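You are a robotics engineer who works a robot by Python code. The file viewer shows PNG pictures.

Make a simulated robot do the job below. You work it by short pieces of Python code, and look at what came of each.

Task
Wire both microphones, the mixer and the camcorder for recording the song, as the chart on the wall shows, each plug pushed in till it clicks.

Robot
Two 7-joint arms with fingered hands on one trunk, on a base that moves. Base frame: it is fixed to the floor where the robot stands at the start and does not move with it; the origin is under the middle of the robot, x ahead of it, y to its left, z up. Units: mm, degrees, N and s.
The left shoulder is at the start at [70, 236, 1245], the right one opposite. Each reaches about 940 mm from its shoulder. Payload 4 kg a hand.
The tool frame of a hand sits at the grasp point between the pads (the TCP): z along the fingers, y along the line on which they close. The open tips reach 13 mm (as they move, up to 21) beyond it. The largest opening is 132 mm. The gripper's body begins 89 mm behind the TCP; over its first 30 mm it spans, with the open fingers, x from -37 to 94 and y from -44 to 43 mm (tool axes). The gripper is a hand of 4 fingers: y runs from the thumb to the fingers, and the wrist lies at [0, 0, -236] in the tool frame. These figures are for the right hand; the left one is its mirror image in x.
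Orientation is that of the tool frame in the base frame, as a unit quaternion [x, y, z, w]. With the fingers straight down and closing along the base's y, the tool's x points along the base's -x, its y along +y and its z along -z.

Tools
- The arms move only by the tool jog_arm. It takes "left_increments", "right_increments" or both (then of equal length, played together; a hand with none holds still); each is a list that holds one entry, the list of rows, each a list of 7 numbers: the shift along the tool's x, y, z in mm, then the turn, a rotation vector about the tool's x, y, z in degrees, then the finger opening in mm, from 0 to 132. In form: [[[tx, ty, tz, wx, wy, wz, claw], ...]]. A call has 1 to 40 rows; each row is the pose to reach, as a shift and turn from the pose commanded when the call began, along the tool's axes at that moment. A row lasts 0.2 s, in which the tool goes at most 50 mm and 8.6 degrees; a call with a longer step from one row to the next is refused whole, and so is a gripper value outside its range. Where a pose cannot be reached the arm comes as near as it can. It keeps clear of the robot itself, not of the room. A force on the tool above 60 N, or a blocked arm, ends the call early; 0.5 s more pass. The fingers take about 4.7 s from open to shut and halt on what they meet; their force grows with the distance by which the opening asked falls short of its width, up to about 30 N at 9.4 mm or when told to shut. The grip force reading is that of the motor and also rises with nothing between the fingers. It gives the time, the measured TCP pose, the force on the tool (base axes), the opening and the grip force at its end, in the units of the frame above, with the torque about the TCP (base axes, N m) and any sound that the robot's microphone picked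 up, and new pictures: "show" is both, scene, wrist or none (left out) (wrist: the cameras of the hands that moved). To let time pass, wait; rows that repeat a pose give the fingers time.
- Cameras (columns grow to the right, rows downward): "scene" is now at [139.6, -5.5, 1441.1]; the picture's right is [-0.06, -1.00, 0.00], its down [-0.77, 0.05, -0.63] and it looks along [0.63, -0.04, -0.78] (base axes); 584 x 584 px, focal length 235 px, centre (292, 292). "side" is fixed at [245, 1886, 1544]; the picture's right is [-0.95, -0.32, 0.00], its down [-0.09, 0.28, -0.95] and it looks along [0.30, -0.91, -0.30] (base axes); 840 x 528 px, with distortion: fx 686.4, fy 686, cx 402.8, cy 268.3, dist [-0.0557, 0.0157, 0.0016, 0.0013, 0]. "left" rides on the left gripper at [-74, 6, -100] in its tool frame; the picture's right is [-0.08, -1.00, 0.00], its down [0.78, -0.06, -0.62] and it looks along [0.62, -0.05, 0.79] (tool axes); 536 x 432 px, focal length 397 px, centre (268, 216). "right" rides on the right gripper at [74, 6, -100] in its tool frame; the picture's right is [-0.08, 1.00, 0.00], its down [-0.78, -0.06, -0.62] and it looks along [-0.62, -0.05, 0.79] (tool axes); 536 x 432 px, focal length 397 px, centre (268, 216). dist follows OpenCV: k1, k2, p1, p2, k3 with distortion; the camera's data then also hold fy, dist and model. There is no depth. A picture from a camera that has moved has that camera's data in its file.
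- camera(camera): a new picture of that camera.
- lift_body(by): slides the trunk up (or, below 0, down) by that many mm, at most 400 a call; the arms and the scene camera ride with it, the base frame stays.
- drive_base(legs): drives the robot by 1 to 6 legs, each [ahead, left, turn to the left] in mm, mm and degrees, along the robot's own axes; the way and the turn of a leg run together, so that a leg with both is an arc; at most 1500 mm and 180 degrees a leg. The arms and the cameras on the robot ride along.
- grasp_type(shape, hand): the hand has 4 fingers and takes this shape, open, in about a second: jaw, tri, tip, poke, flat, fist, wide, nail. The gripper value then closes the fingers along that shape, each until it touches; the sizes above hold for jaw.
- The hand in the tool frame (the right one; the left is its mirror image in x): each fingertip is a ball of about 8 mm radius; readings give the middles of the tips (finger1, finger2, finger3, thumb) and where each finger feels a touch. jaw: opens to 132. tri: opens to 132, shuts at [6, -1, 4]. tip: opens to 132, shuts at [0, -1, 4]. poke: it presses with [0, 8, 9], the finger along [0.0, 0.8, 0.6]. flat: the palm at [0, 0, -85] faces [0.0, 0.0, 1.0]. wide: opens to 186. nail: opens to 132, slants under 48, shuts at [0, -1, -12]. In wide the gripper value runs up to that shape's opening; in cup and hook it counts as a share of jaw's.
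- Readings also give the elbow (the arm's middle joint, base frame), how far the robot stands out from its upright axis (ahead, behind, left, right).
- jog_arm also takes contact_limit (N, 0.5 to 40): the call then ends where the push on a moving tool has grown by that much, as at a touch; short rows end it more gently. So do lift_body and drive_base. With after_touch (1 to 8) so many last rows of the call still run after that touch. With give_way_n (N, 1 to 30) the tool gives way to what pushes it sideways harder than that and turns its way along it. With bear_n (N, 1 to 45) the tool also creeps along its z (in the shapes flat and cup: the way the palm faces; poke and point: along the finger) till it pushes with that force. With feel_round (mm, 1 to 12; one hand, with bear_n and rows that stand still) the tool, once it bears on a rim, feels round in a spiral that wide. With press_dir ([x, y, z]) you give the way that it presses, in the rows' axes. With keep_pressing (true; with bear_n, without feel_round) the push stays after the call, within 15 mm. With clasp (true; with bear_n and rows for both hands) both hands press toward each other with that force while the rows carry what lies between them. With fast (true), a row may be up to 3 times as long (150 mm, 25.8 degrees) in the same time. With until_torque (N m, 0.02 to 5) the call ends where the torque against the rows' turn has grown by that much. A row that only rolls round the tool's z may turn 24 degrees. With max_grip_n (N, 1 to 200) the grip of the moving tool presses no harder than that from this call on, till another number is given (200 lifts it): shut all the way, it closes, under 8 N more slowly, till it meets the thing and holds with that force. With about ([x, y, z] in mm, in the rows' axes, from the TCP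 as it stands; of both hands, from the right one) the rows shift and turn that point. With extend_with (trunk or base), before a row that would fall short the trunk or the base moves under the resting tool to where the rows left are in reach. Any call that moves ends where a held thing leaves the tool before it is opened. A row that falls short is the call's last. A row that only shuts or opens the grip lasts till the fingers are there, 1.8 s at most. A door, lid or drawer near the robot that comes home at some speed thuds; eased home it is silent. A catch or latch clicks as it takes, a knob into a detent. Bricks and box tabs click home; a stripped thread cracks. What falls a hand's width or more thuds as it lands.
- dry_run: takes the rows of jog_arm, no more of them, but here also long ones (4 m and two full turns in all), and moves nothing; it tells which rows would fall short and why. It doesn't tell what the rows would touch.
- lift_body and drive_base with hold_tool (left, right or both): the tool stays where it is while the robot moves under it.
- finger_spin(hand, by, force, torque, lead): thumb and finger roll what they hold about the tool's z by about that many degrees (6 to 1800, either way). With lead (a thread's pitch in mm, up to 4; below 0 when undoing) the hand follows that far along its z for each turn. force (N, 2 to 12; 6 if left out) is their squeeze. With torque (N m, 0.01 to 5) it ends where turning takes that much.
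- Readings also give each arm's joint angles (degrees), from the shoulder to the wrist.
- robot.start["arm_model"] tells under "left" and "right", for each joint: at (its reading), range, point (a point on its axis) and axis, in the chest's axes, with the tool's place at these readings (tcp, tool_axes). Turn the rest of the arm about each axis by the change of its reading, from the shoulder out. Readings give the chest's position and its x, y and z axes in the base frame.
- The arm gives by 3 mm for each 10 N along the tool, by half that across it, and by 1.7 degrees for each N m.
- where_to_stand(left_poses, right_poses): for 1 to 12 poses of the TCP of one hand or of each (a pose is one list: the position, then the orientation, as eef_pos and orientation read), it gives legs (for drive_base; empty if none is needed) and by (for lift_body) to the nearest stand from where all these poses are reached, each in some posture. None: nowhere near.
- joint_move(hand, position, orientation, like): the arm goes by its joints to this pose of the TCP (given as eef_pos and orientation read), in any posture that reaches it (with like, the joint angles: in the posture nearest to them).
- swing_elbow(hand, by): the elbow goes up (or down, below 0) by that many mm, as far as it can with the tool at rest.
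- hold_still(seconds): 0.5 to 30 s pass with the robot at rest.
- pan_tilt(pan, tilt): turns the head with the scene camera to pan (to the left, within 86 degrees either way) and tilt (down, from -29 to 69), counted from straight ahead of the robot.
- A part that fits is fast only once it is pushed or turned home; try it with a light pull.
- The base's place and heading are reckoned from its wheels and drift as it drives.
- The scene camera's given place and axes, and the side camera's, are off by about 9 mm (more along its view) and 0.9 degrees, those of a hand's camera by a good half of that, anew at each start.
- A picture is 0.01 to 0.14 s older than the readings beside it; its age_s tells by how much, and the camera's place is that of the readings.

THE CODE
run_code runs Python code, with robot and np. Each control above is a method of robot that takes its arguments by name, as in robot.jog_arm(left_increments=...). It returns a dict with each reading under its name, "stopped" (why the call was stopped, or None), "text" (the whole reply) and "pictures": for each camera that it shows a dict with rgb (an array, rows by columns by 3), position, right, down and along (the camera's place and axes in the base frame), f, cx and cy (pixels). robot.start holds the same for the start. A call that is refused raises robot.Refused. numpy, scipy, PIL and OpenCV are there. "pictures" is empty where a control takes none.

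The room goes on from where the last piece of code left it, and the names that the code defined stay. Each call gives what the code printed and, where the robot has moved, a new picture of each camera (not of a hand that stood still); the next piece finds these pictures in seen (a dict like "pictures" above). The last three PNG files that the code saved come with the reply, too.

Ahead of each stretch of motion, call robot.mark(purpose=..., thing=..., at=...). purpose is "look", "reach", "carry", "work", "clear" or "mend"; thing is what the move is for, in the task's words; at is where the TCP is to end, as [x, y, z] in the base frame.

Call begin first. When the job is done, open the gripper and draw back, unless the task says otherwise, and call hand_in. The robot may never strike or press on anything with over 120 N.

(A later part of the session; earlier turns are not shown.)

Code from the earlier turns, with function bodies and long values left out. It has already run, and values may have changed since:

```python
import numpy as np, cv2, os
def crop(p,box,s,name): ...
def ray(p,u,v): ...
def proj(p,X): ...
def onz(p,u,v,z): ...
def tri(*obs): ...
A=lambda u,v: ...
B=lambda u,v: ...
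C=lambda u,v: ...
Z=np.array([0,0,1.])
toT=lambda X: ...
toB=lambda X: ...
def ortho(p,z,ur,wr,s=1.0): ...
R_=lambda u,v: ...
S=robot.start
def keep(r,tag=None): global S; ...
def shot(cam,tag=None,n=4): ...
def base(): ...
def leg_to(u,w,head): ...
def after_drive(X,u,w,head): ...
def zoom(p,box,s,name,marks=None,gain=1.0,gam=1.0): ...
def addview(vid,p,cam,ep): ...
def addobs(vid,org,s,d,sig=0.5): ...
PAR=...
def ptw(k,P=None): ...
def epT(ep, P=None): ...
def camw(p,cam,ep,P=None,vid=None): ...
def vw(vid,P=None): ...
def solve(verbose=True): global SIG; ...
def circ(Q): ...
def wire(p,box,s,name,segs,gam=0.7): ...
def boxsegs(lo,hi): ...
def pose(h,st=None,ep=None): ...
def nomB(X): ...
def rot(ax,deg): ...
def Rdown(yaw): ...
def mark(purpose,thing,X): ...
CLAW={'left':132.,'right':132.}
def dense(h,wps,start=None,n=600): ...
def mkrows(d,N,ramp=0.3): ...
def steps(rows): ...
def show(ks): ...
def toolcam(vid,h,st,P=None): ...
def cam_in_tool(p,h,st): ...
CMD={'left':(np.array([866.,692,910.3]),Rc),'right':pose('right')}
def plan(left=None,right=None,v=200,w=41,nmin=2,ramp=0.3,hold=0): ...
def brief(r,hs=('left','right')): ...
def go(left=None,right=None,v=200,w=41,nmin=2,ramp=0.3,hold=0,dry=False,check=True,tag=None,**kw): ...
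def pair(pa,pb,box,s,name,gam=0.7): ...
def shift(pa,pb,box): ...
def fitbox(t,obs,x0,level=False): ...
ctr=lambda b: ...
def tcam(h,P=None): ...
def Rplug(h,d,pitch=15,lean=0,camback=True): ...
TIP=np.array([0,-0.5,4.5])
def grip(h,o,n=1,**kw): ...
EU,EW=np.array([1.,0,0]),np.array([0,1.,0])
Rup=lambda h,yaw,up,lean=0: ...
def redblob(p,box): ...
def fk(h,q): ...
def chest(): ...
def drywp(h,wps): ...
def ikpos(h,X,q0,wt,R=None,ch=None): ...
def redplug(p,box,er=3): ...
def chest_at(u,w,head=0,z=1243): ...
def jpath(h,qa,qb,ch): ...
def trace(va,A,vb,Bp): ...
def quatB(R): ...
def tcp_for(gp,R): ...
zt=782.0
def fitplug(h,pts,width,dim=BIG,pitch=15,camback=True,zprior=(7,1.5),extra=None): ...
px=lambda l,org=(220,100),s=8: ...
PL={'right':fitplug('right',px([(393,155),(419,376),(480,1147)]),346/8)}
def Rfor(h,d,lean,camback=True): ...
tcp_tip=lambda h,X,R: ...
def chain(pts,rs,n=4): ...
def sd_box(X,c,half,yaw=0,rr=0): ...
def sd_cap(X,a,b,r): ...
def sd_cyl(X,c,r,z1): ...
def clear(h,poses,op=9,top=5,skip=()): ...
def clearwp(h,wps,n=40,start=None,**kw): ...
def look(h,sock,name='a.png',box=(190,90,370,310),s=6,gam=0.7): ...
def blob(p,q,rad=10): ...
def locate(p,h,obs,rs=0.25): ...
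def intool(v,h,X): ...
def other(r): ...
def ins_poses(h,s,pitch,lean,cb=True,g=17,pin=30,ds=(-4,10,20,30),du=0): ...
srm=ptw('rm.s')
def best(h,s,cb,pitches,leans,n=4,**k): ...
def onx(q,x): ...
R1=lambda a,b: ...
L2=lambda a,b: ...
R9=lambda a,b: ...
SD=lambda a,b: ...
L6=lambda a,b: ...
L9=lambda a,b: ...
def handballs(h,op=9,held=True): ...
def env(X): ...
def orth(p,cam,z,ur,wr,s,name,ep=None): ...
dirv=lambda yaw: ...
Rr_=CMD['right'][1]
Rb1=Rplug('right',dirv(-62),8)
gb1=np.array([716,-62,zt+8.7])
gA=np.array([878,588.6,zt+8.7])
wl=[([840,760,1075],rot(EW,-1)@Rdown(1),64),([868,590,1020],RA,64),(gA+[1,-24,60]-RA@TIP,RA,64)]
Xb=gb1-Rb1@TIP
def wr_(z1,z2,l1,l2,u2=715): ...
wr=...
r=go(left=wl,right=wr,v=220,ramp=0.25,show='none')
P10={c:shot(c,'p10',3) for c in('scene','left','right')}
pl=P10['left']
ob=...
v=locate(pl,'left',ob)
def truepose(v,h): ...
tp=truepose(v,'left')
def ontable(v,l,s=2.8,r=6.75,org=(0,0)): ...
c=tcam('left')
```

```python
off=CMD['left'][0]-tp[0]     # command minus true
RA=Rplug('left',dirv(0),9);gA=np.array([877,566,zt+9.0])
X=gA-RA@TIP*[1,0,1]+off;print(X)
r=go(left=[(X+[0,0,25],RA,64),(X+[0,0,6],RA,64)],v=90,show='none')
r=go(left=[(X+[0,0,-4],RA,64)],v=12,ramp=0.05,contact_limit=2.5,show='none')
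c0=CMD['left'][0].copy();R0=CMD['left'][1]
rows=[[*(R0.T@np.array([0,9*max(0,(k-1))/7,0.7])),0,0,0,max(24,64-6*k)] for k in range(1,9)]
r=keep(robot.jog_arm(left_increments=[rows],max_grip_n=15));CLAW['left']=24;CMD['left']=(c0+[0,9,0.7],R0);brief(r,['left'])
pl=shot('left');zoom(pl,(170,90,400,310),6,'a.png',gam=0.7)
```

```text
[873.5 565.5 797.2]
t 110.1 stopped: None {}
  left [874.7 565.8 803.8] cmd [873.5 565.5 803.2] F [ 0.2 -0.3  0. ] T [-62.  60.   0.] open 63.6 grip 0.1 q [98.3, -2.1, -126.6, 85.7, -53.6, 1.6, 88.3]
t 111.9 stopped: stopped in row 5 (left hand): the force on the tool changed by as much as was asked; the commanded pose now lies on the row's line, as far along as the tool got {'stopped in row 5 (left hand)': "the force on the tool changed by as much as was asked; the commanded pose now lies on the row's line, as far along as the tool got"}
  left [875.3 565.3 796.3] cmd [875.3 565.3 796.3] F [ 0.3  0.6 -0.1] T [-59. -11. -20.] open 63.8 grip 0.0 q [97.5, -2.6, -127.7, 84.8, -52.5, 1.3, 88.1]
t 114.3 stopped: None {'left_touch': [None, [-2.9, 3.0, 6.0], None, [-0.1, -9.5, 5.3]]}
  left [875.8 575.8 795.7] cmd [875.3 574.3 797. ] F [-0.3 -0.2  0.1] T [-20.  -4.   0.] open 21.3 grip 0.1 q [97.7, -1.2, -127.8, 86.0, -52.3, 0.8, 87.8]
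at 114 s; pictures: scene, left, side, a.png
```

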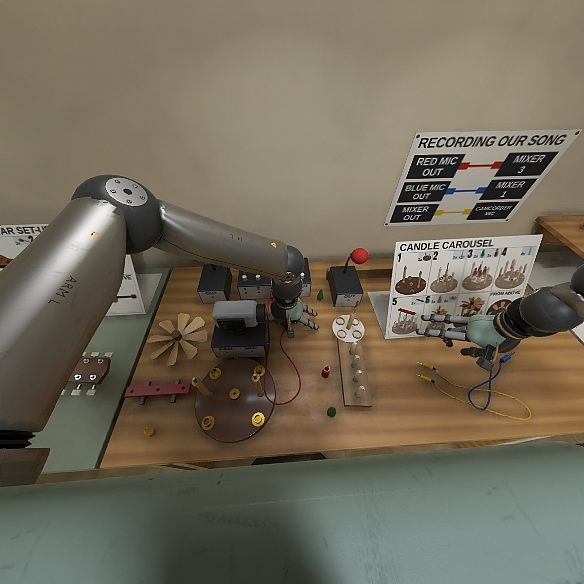

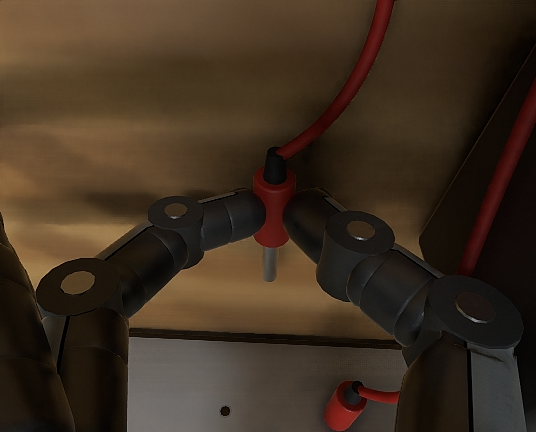

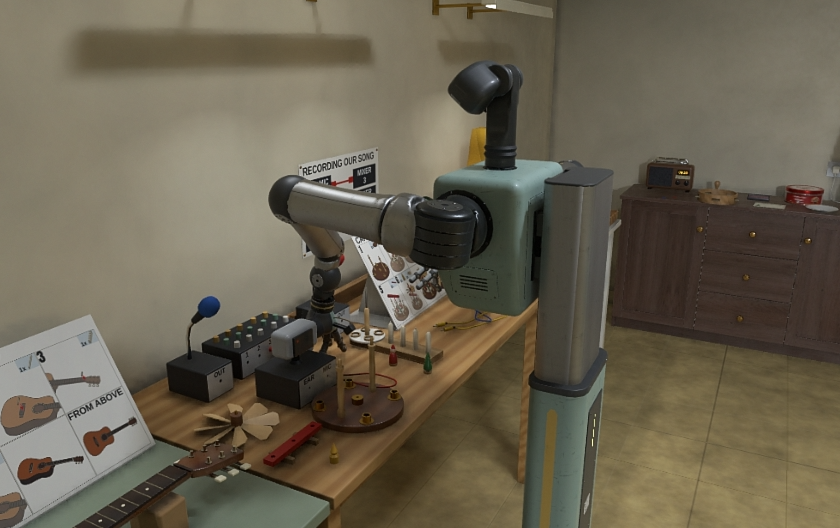

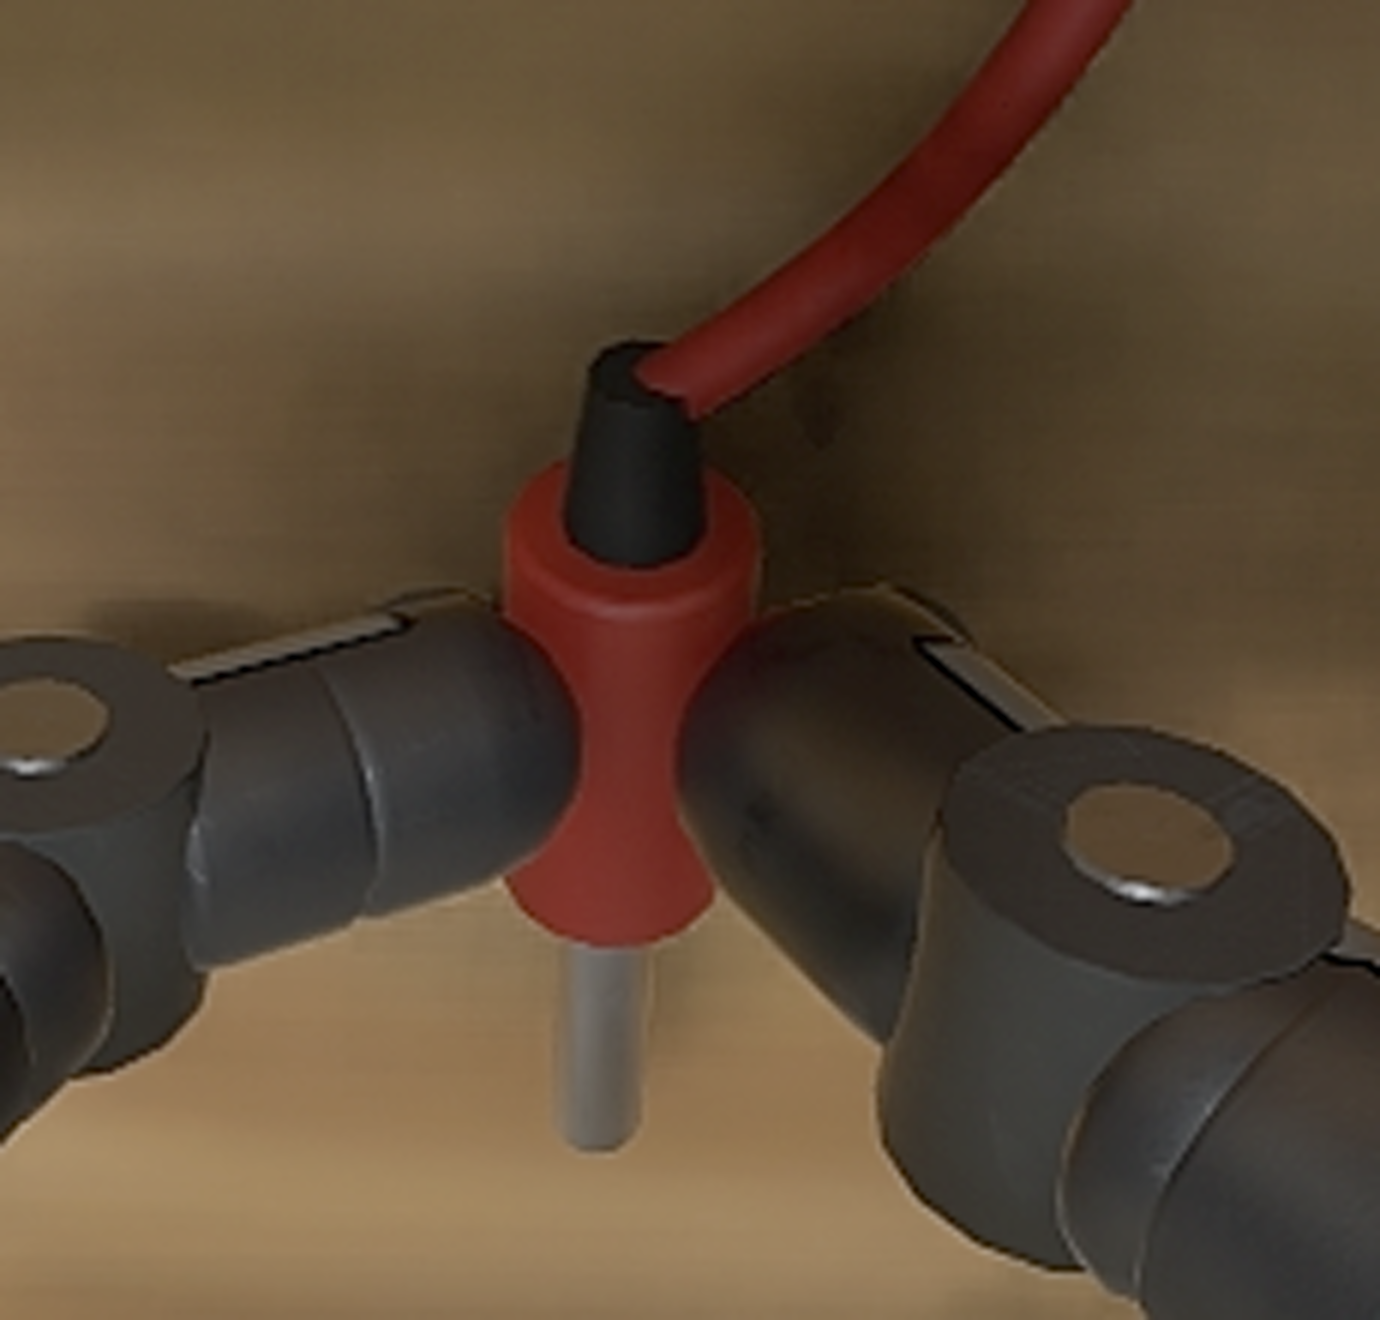

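```python
print(r['left_fingertips']);other(r)
r=grip('left',0,max_grip_n=15,show='none');print(r['left_fingertips'])
pl=shot('left');zoom(pl,(220,130,330,290),8,'a.png',gam=0.7)
```

```text
[[-23.3, 93.9, -5.0], [0.6, 6.6, -0.6], [22.7, 92.9, -3.2], [0.1, -15.3, 1.2]]
[]
t 115.5 stopped: None {'left_touch': [None, [-0.1, 3.9, 6.2], None, [0.5, -8.5, 6.7]]}
  left [875.7 575.8 795.9] cmd [875.3 574.3 797. ] F [-0.2  0.2  0.4] T [  2. -10.   0.] open 14.0 grip 5.0 q [97.7, -1.2, -127.8, 86.1, -52.3, 0.8, 87.8]
  tips [-0.3, 8.6, 3.2] [-0.9, -16.4, 3.3]
[[-23.3, 93.9, -5.0], [-0.3, 8.6, 3.2], [22.7, 92.9, -3.2], [-0.9, -16.4, 3.3]]
at 116 s; pictures: scene, left, side, a.png
```

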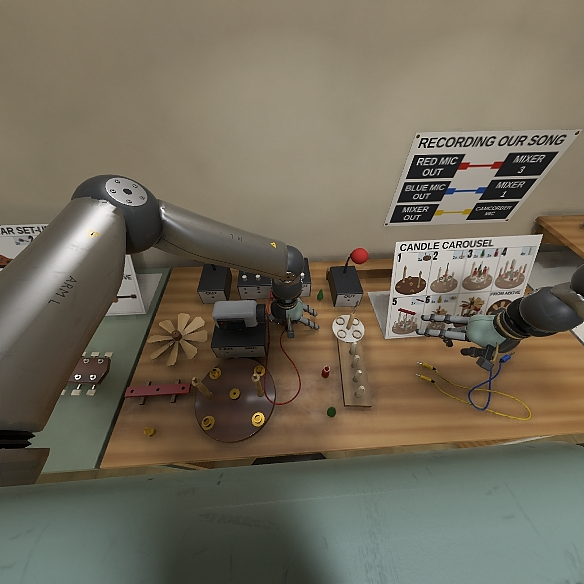

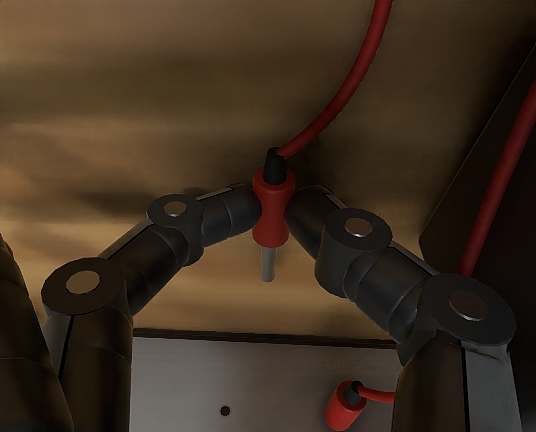

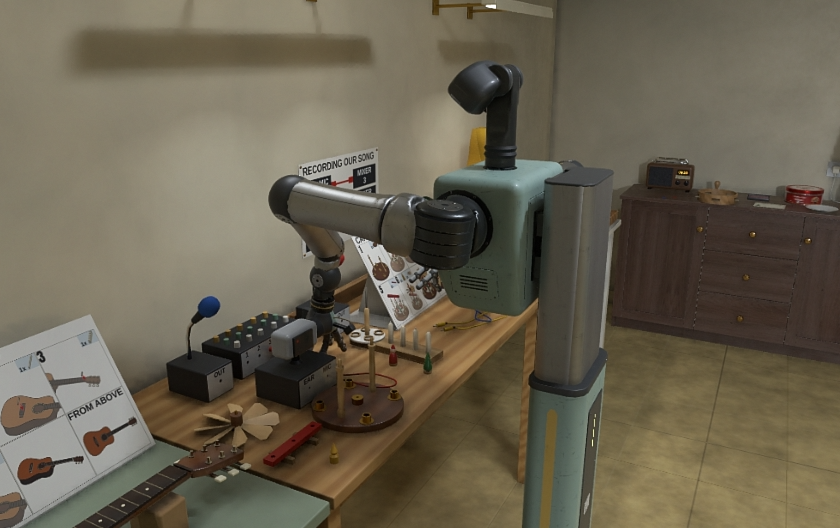

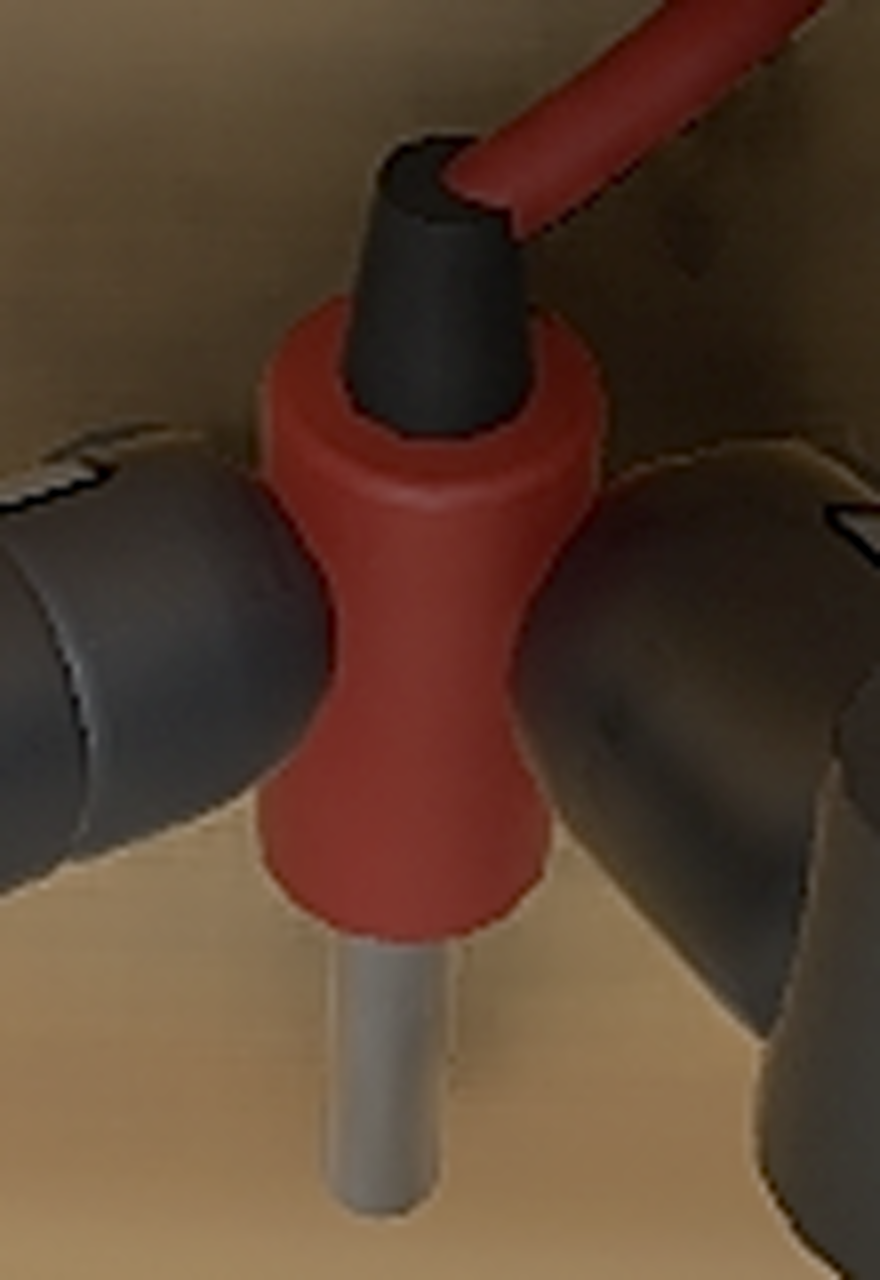

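```python
PL['left']=fitplug('left',px([(447,179),(435,388),(384,1172)],(220,130)),346/8,pitch=6,zprior=(7,2))
v=locate(pl,'left',{'mx.sEAR':blob(pl,(225,411),9),'cc2.BRb':(418,243,2)})
tp=truepose(v,'left');print(tp[0],'plug height',(tp[0]+tp[1]@PL['left']['rear'])[2]-PAR['zt'][0],(tp[0]+tp[1]@PL['left']['tip'])[2]-PAR['zt'][0])
```

```text
rear [-11.8  -1.7   3.6] pitch,yaw [ 8.9 -2.8] grip from front 14.4 z at pinch 5.4 res [ 0.3 -1.1 -0.3  1.4  0.1 -0.2 -1.1 -0.8  0.6]
camera offset [ 1.1  0.3 -2.8 -0.  -0.   0. ] +- [1.3 0.2 0.5] res [[0.0, 0.0], [-0.5, -0.3]]
[875.4 576.2 793.3] plug height 5.552670452334951 5.84637277944978
at 116 s; pictures: none, as the robot has not moved
```

```python
PL['left']=fitplug('left',px([(447,179),(435,388),(384,1172)],(220,130)),346/8,pitch=7,zprior=(8.5,0.9))
SIDEOPEN=False
dR=dirv(0.3);Rm=Rfor('left',dR,33);c=CMD['left'][0].copy()
tipw=lambda u,w,z,R:(tcp_tip('left',[u,w,z],R),R)
zo=2.5
wp=[(c+[0,-3,14],),tipw(928,530,826,Rfor('left',dR,12)),tipw(940,465,830,Rfor('left',dirv(4),30)),tipw(928,418,828,Rfor('left',dirv(4),33)),tipw(929,srm[1]+6,srm[2]+zo+2,Rm)]
print(clearwp('left',wp,n=80,top=7))
SIDEOPEN=True;print(clearwp('left',wp,n=80,top=7))
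go(left=wp,dry=True);
```

```text
rear [-10.5  -1.9   5.8] pitch,yaw [ 8.  -2.8] grip from front 15.7 z at pinch 7.2 res [ 0.2 -0.9 -0.3  1.   0.1 -0.2 -2.5 -1.4  0.2]
[(-3.4, 'needle', 'side+1', 79), (1.2, 'table', 'side+1', 0), (5.9, 'spindle', 'side+1', 61), (6.4, 'rings', 'thumb', 73), (7.7, 'cc', 'thumb', 0), (10.3, 'disc', 'thumb', 79), (16.6, 'sign', 'side+1', 79)]
[(-3.4, 'needle', 'side+1', 79), (1.2, 'table', 'side+1', 0), (5.9, 'spindle', 'side+1', 61), (6.4, 'rings', 'thumb', 73), (7.7, 'cc', 'thumb', 0), (10.3, 'disc', 'thumb', 79), (11.3, 'sign', 'sideopen+1', 79)]
['every row is in reach']
at 116 s; pictures: scene, side
```

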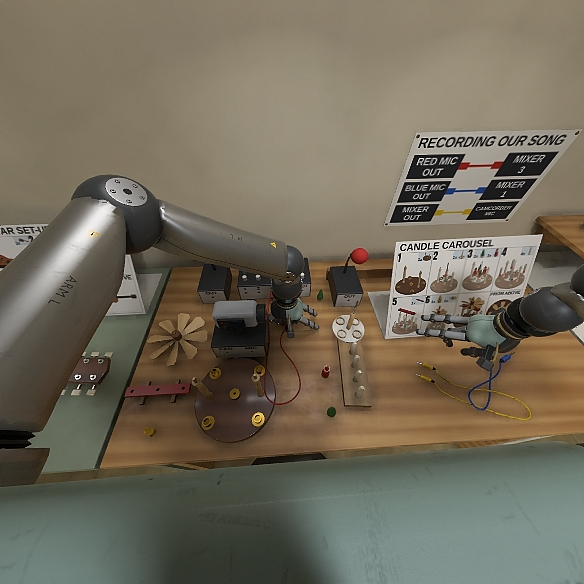

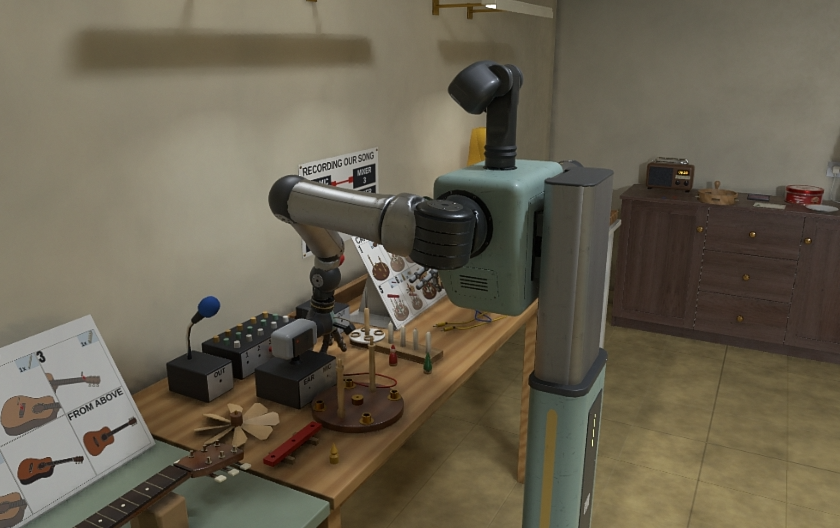

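```python
SIDEOPEN=False
for lean in(33,37,41,45):
    for dp,dy in((0,0),(3,2),(5,3)):
        R=rot(Z,dy)@rot(EW,dp)@Rfor('left',dR,lean);R0=Rfor('left',dR,lean)
        print(lean,dp,dy,clear('left',[tipw(srm[0]-5,srm[1]+a,srm[2]+b,R) for a,b in((20,5),(10,3),(0,0))]+[tipw(srm[0]+4,srm[1],srm[2],R0)],top=4))
```

```text
33 0 0 [(-1.8, 'needle', 'side+1', 2), (5.8, 'disc', 'thumb', 2), (6.7, 'rings', 'thumb', 0), (10.7, 'sign', 'side+1', 2)]
33 3 2 [(2.5, 'needle', 'side+1', 1), (6.4, 'disc', 'thumb', 3), (8.9, 'rings', 'thumb', 0), (9.6, 'sign', 'side+1', 2)]
33 5 3 [(5.2, 'needle', 'side+1', 1), (6.4, 'disc', 'thumb', 3), (9.9, 'rings', 'thumb', 2), (10.2, 'sign', 'side+1', 2)]
37 0 0 [(-2.0, 'needle', 'side+1', 2), (4.9, 'disc', 'thumb', 2), (6.0, 'rings', 'thumb', 0), (13.4, 'spindle', 'side+1', 1)]
37 3 2 [(1.6, 'needle', 'side+1', 2), (5.7, 'disc', 'thumb', 3), (8.2, 'rings', 'thumb', 0), (13.6, 'sign', 'side+1', 2)]
37 5 3 [(4.6, 'needle', 'side+1', 2), (5.7, 'disc', 'thumb', 3), (9.2, 'rings', 'thumb', 2), (12.1, 'sign', 'side+1', 2)]
41 0 0 [(-0.8, 'needle', 'side+1', 1), (4.1, 'disc', 'thumb', 2), (5.4, 'rings', 'thumb', 0), (11.2, 'spindle', 'side+1', 2)]
41 3 2 [(2.5, 'needle', 'side+1', 2), (4.9, 'disc', 'thumb', 3), (7.5, 'rings', 'thumb', 0), (15.4, 'spindle', 'side+1', 3)]
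41 5 3 [(4.7, 'needle', 'side+1', 2), (4.9, 'disc', 'thumb', 3), (8.6, 'rings', 'thumb', 2), (14.7, 'sign', 'side+1', 2)]
45 0 0 [(0.1, 'needle', 'side+1', 2), (3.4, 'disc', 'thumb', 2), (3.9, 'rings', 'thumb', 2), (9.2, 'spindle', 'side+1', 2)]
45 3 2 [(3.2, 'needle', 'side+1', 1), (4.2, 'disc', 'thumb', 3), (6.2, 'rings', 'thumb', 2), (13.5, 'spindle', 'side+1', 3)]
45 5 3 [(4.2, 'disc', 'thumb', 3), (5.9, 'needle', 'side+1', 1), (7.9, 'rings', 'thumb', 3), (13.5, 'spindle', 'side+1', 3)]
at 116 s; pictures: none, as the robot has not moved
```

```python
Rm=Rfor('left',dR,35);Rap=rot(Z,3.5)@rot(EW,6)@Rm
wp=[(c+[0,-3,14],),tipw(930,530,826,rot(EW,3)@Rfor('left',dR,12)),tipw(940,470,828,Rap),tipw(927,425,827,Rap),tipw(927,400,826,Rap)]
cl=clearwp('left',wp,n=80,top=7);print(cl);assert cl[1][0]>4
mark('carry','red lead plug to red mic',wp[-1][0])
r=go(left=wp,v=110,show='none')
pl=shot('left');p=shot('scene');ps=shot('side');zoom(pl,(0,0,536,432),2.8,'a.png',gam=0.7);zoom(p,(250,240,400,420),7,'b.png',gam=0.7);zoom(ps,(300,260,440,390),8,'c.png',gam=0.7)
```

```text
[(1.2, 'table', 'side+1', 0), (7.0, 'needle', 'side+1', 77), (7.7, 'cc', 'thumb', 0), (10.3, 'rings', 'thumb', 79), (13.5, 'spindle', 'side+1', 69), (16.2, 'disc', 'thumb', 79), (19.8, 'lens', 'palm', 0)]
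t 117.2 stopped: stopped in row 6 (left hand): the held thing left the tool; the commanded pose is now the measured one {'stopped in row 6 (left hand)': 'the held thing left the tool; the commanded pose is now the measured one'}
  left [885.8 522.3 835.9] cmd [885.8 522.3 835.9] F [0.  0.4 0.5] T [ 13. -18.   0.] open 0.0 grip 0.1 q [98.0, 5.3, -122.1, 86.0, -43.2, 6.8, 82.8]
at 117 s; pictures: scene, left, side, a.png, b.png, c.png
```

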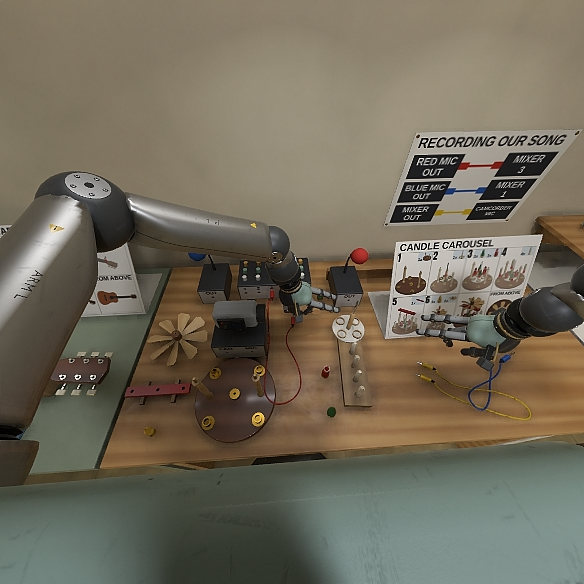

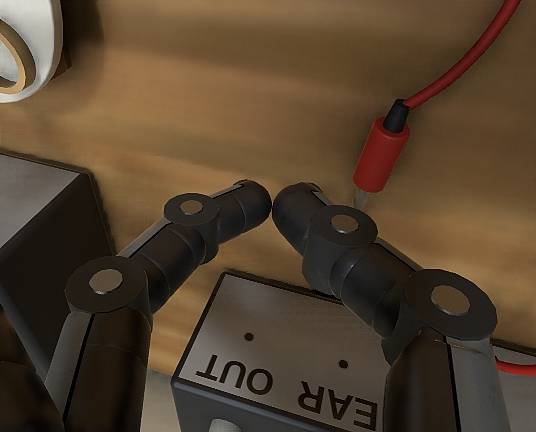

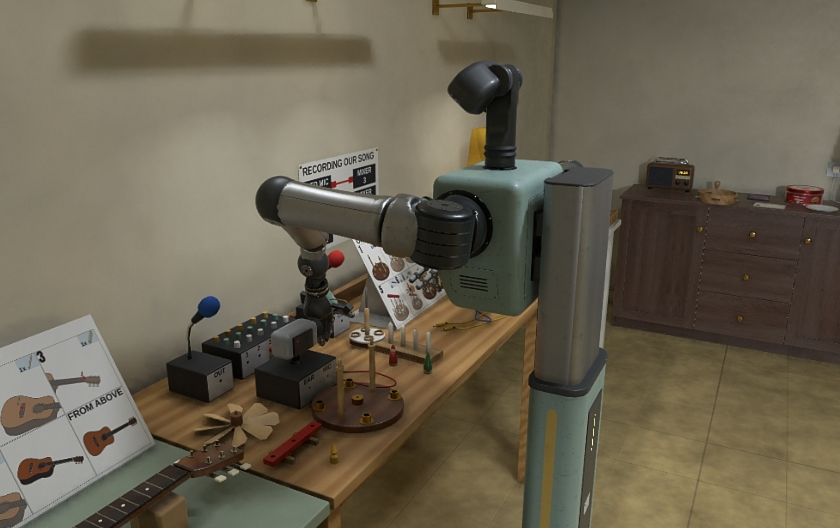

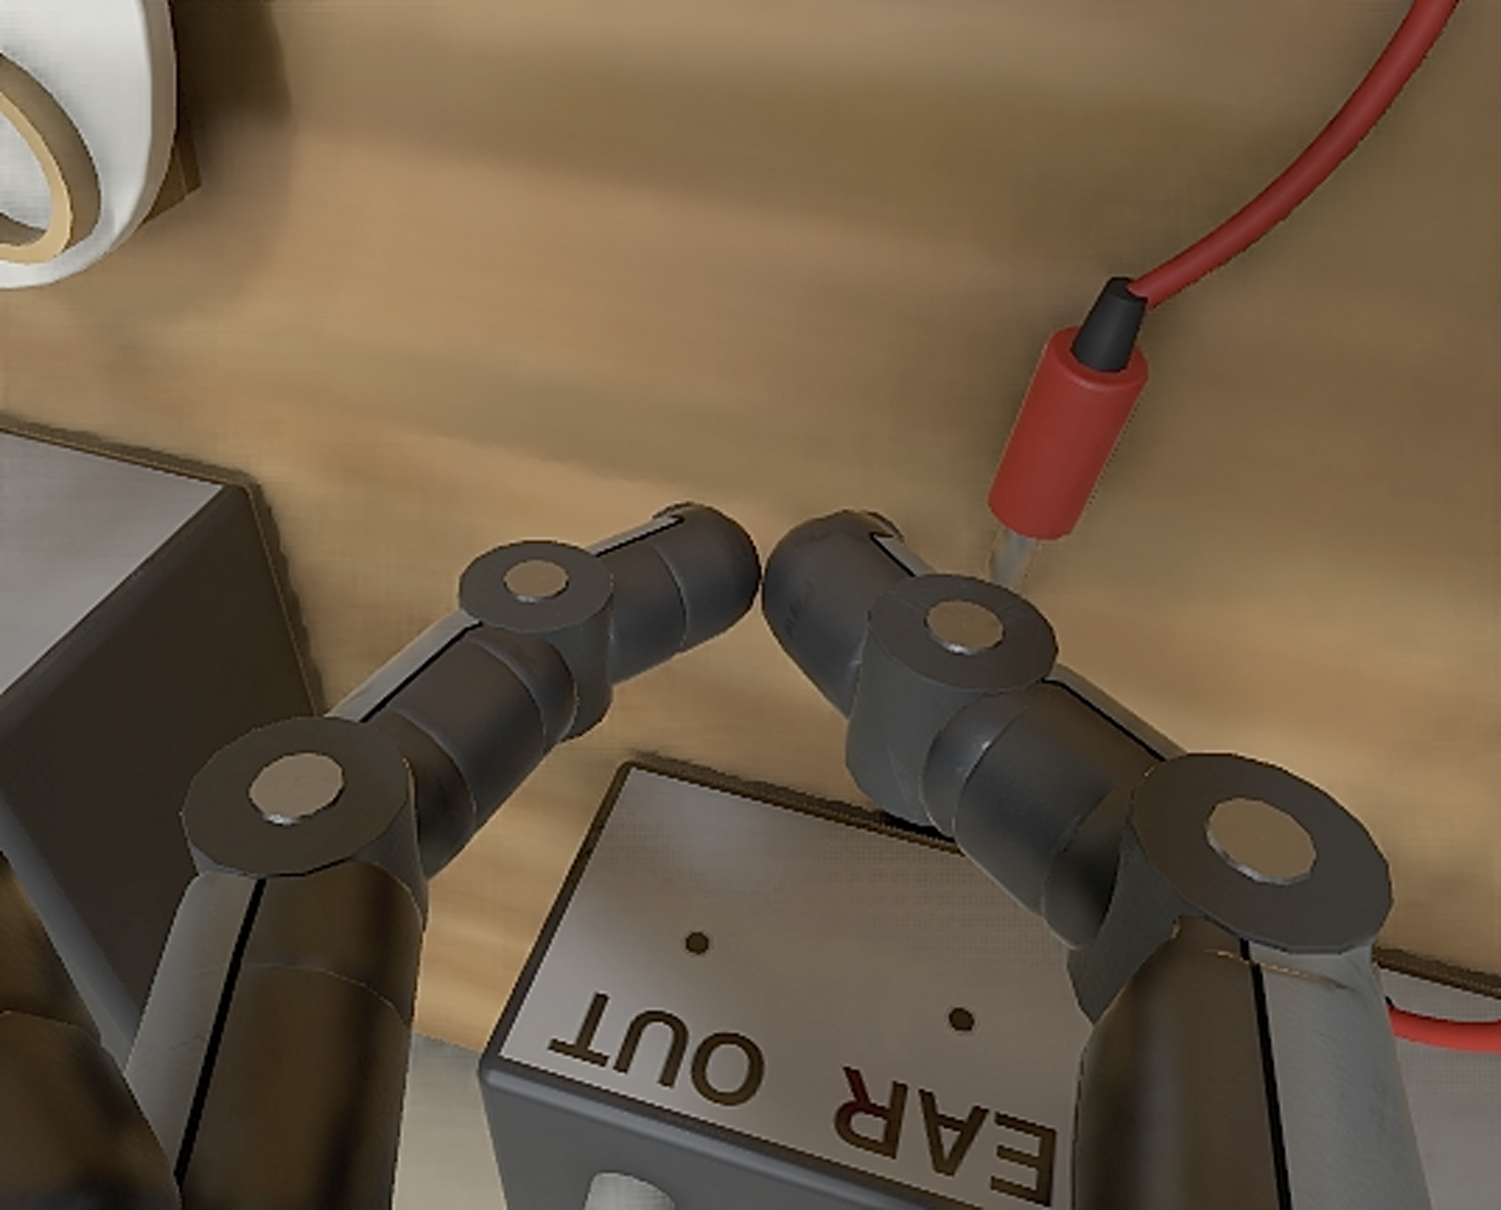

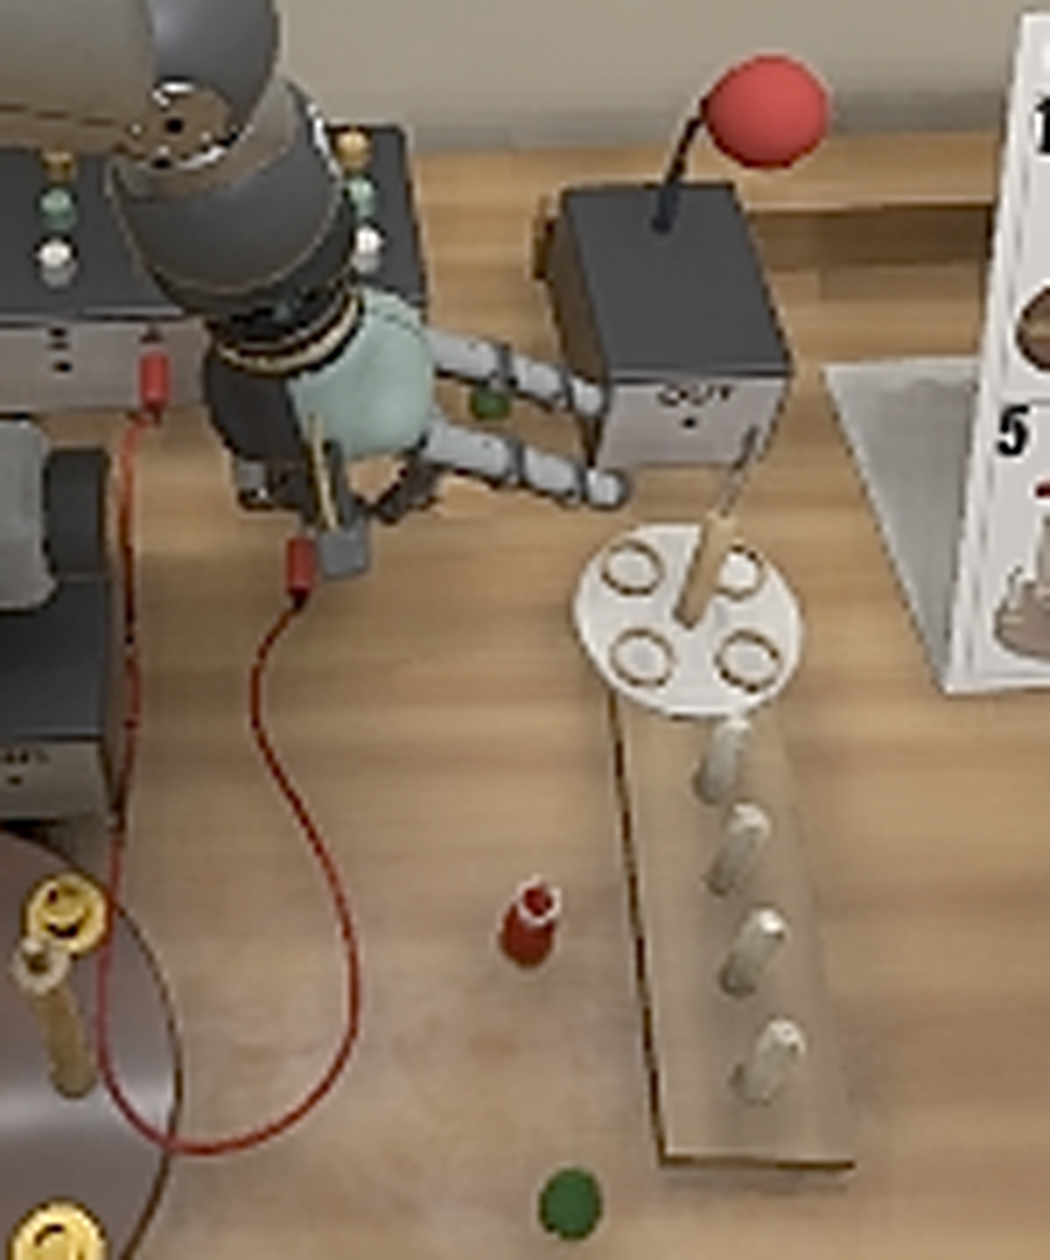

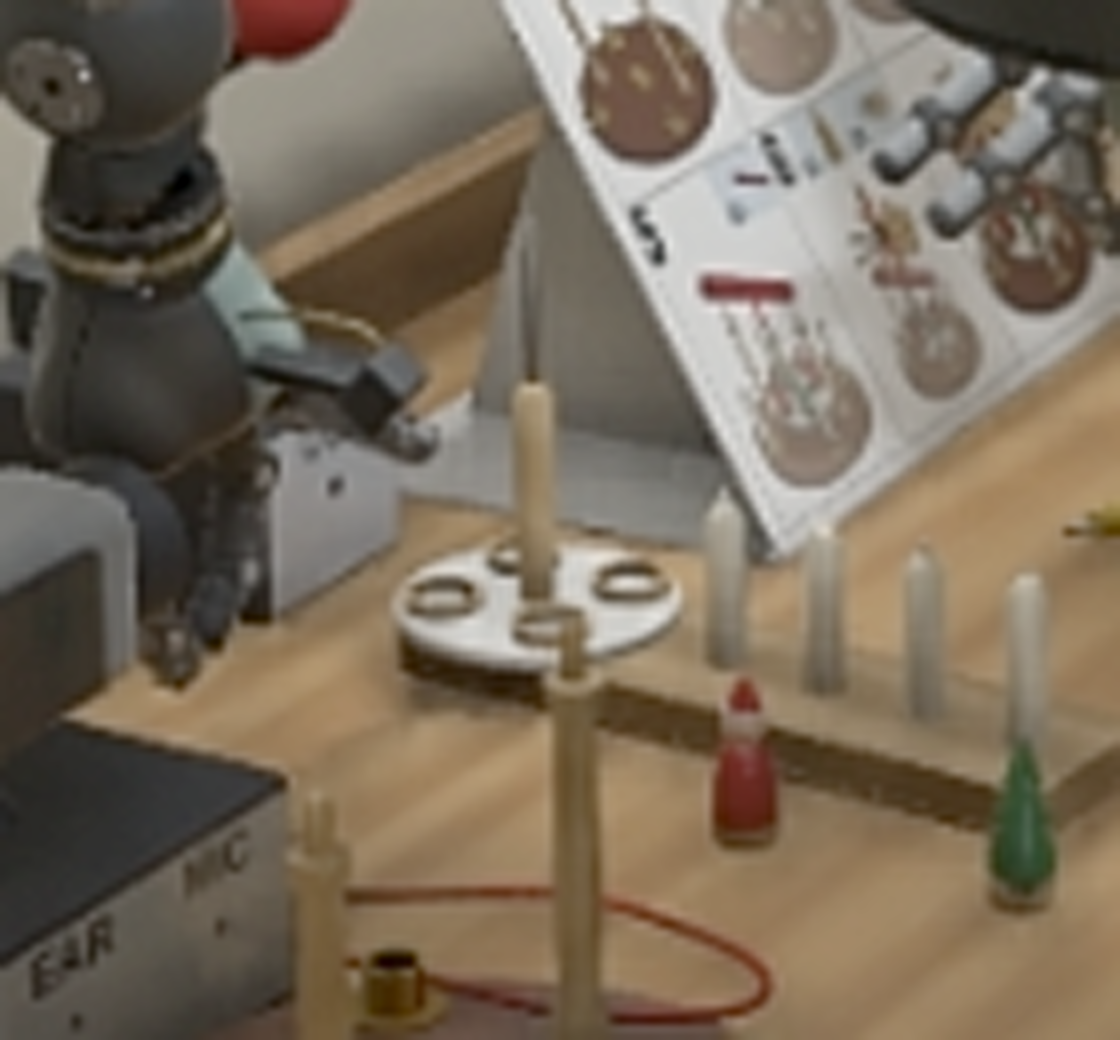

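```python
v=locate(pl,'left',{'mx.sEAR':blob(pl,(343,364),8),'mx.sOUT':blob(pl,(249,337),8),'mx.FRb':(622/2.8,756/2.8,1.5),'rm.FLb':(244/2.8,478/2.8,1.5)})
tp=truepose(v,'left');print(tp[0],CMD['left'][0])
rear,d=ontable(v,[(1124,288),(1096,358),(1008,575)])
RA=Rplug('left',d,1.5);gA=rear+9*d;gA[2]=zt+9
off=(CMD['left'][0]-tp[0])*[1,1,0]
X=gA-RA@np.array([0,-1,4.5])+off;print(X)
SIDEOPEN=True
wp=[(X+[0,-4,30],RA,20),(X+[0,0,6],RA,20)];print(clearwp('left',wp+[(X,)],op=20))
mark('mend','second red plug',X)
r=go(left=wp,v=70,nmin=7,show='none')
r=go(left=[(X+[0,0,-6],RA,20)],v=12,ramp=0.05,contact_limit=3.5,show='none');print(r['left_fingertips'])
pl=shot('left');zoom(pl,(190,130,360,290),7,'a.png',gam=0.7)
```

```text
camera offset [ 1.6 -1.1 -2.6  0.  -0.   0.1] +- [0.9 0.2 0.5] res [[0.4, 0.1], [-0.5, -0.3], [0.3, 0.4], [0.7, 1.6]]
[886.6 521.6 833.6] [885.8 522.3 835.9]
[[860.7 556.8 789.1]
 [870.8 556.1 789.1]
 [909.7 553.3 789.1]] [10.1 39. ] yaw -4.1
[878.7 555.1 795.5]
[(0.5, 'table', 'finger', 39), (15.7, 'disc', 'sideopen+1', 39), (22.8, 'cc', 'thumb', 37), (32.0, 'rings', 'sideopen+1', 38), (33.5, 'rm', 'sideopen-1', 0)]
t 119.2 stopped: None {}
  left [878.2 554.2 800.2] cmd [878.7 555.1 801.5] F [-0.3 -0.2  0.3] T [-10.  -2.  10.] open 19.3 grip 0.0 q [96.8, -5.3, -127.6, 75.7, -53.9, 13.8, 79.5]
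t 120.8 stopped: stopped in row 6 (left hand): the force on the tool changed by as much as was asked; the commanded pose now lies on the row's line, as far along as the tool got {'stopped in row 6 (left hand)': "the force on the tool changed by as much as was asked; the commanded pose now lies on the row's line, as far along as the tool got"}
  left [878.3 553.8 794.2] cmd [878.3 553.8 794.2] F [-0.2  0.4  0. ] T [ 29. -46.   0.] open 20.0 grip 0.0 q [96.0, -5.5, -127.7, 75.0, -53.7, 13.4, 79.2]
[[-22.7, 103.5, -12.8], [-0.4, 18.2, 4.7], [22.7, 102.1, -12.2], [0.5, -19.1, 4.3]]
at 121 s; pictures: scene, left, side, a.png
```

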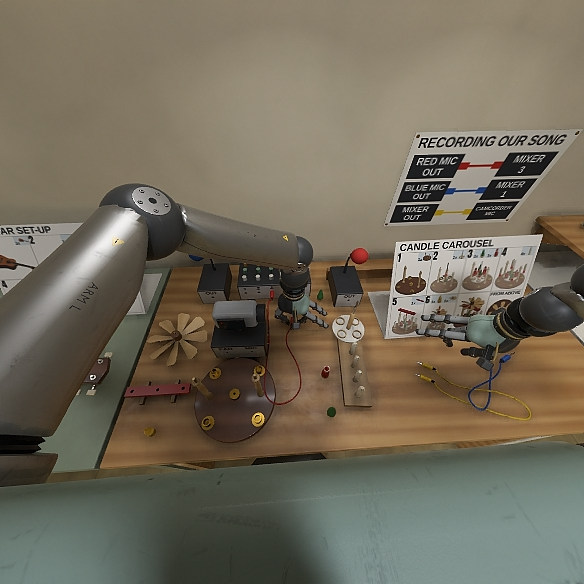

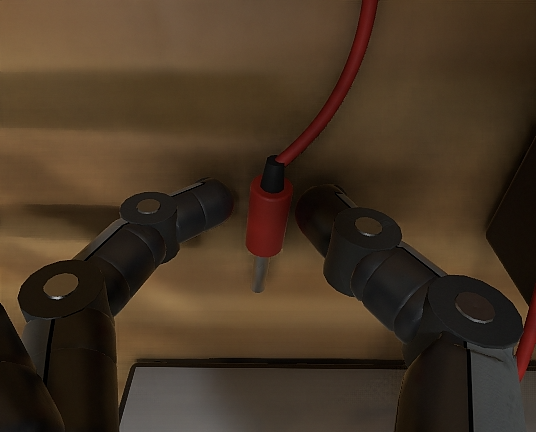

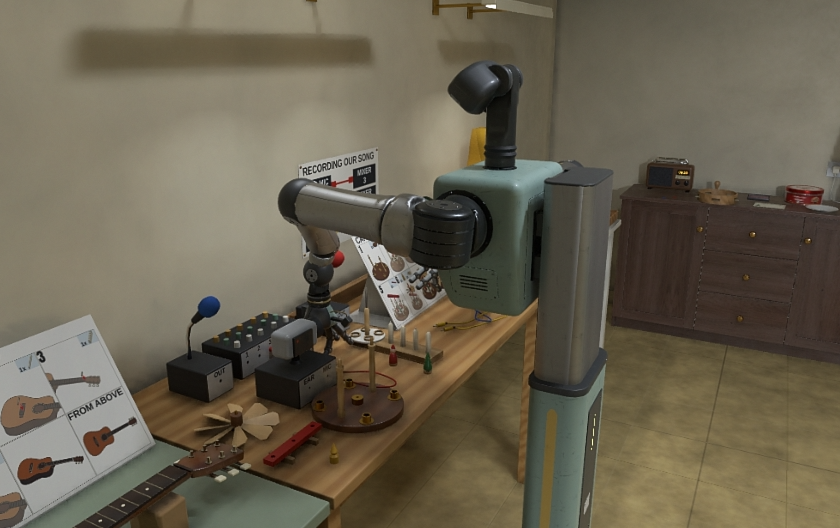

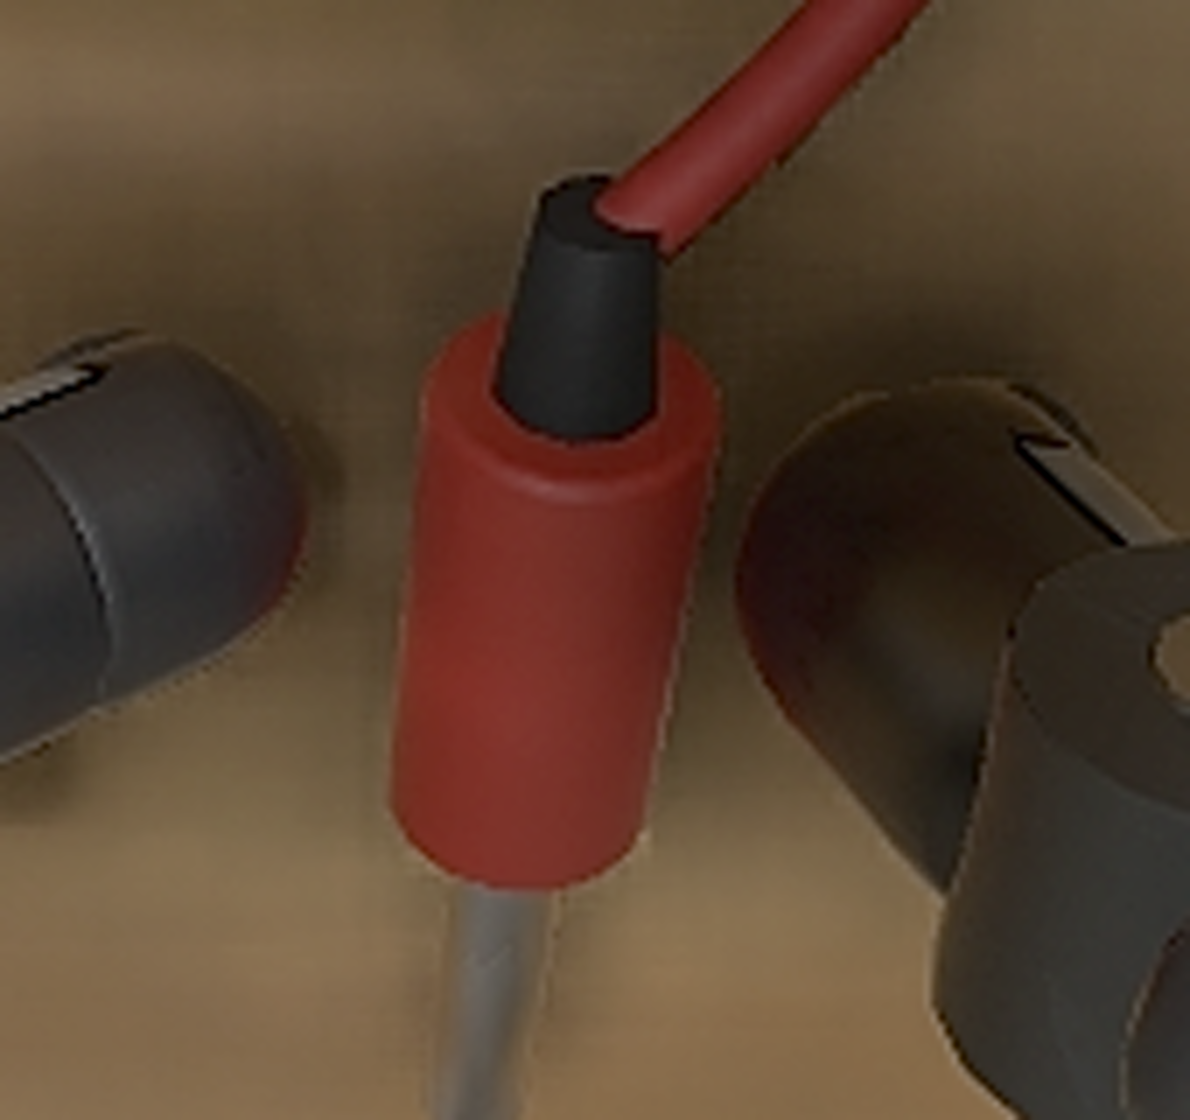

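```python
def pinch(h,bear=4,g=15,n=3):
    o=CLAW[h];r=keep(robot.jog_arm(**{h+'_increments':[[[0,0,0,0,0,0,o]]*n+[[0,0,0,0,0,0,0]]]},bear_n=bear,max_grip_n=g));CLAW[h]=0;CMD[h]=pose(h);brief(r,[h]);seat(h,r);return r
def seat(h,r):
    f=np.array(r[h+'_fingertips']);t=r.get(h+'_touch');print('  tips',f[1],f[3],'apart %.1f'%np.linalg.norm(f[1]-f[3]),'angles',[None if not t or t[i] is None else round(np.degrees(np.arctan2(t[i][2]-f[i][2],abs(t[i][1]-f[i][1])))) for i in(1,3)])
r=pinch('left')
pl=shot('left');zoom(pl,(220,140,330,300),8,'a.png',gam=0.7)
```

```text
t 122.9 stopped: None {'left_touch': [None, [0.3, 5.7, 5.1], None, [-1.5, -7.5, 5.6]]}
  left [878.2 553.6 794.3] cmd [878.2 553.6 794.3] F [-0.   0.9  3.7] T [ 53. -11. -10.] open 10.4 grip 14.9 q [95.9, -5.4, -127.7, 74.9, -53.6, 13.3, 79.1]
  tips [-0.3 10.8  5. ] [  0.3 -14.2   2.8] apart 25.1 angles [1, 23]
at 123 s; pictures: scene, left, side, a.png
```

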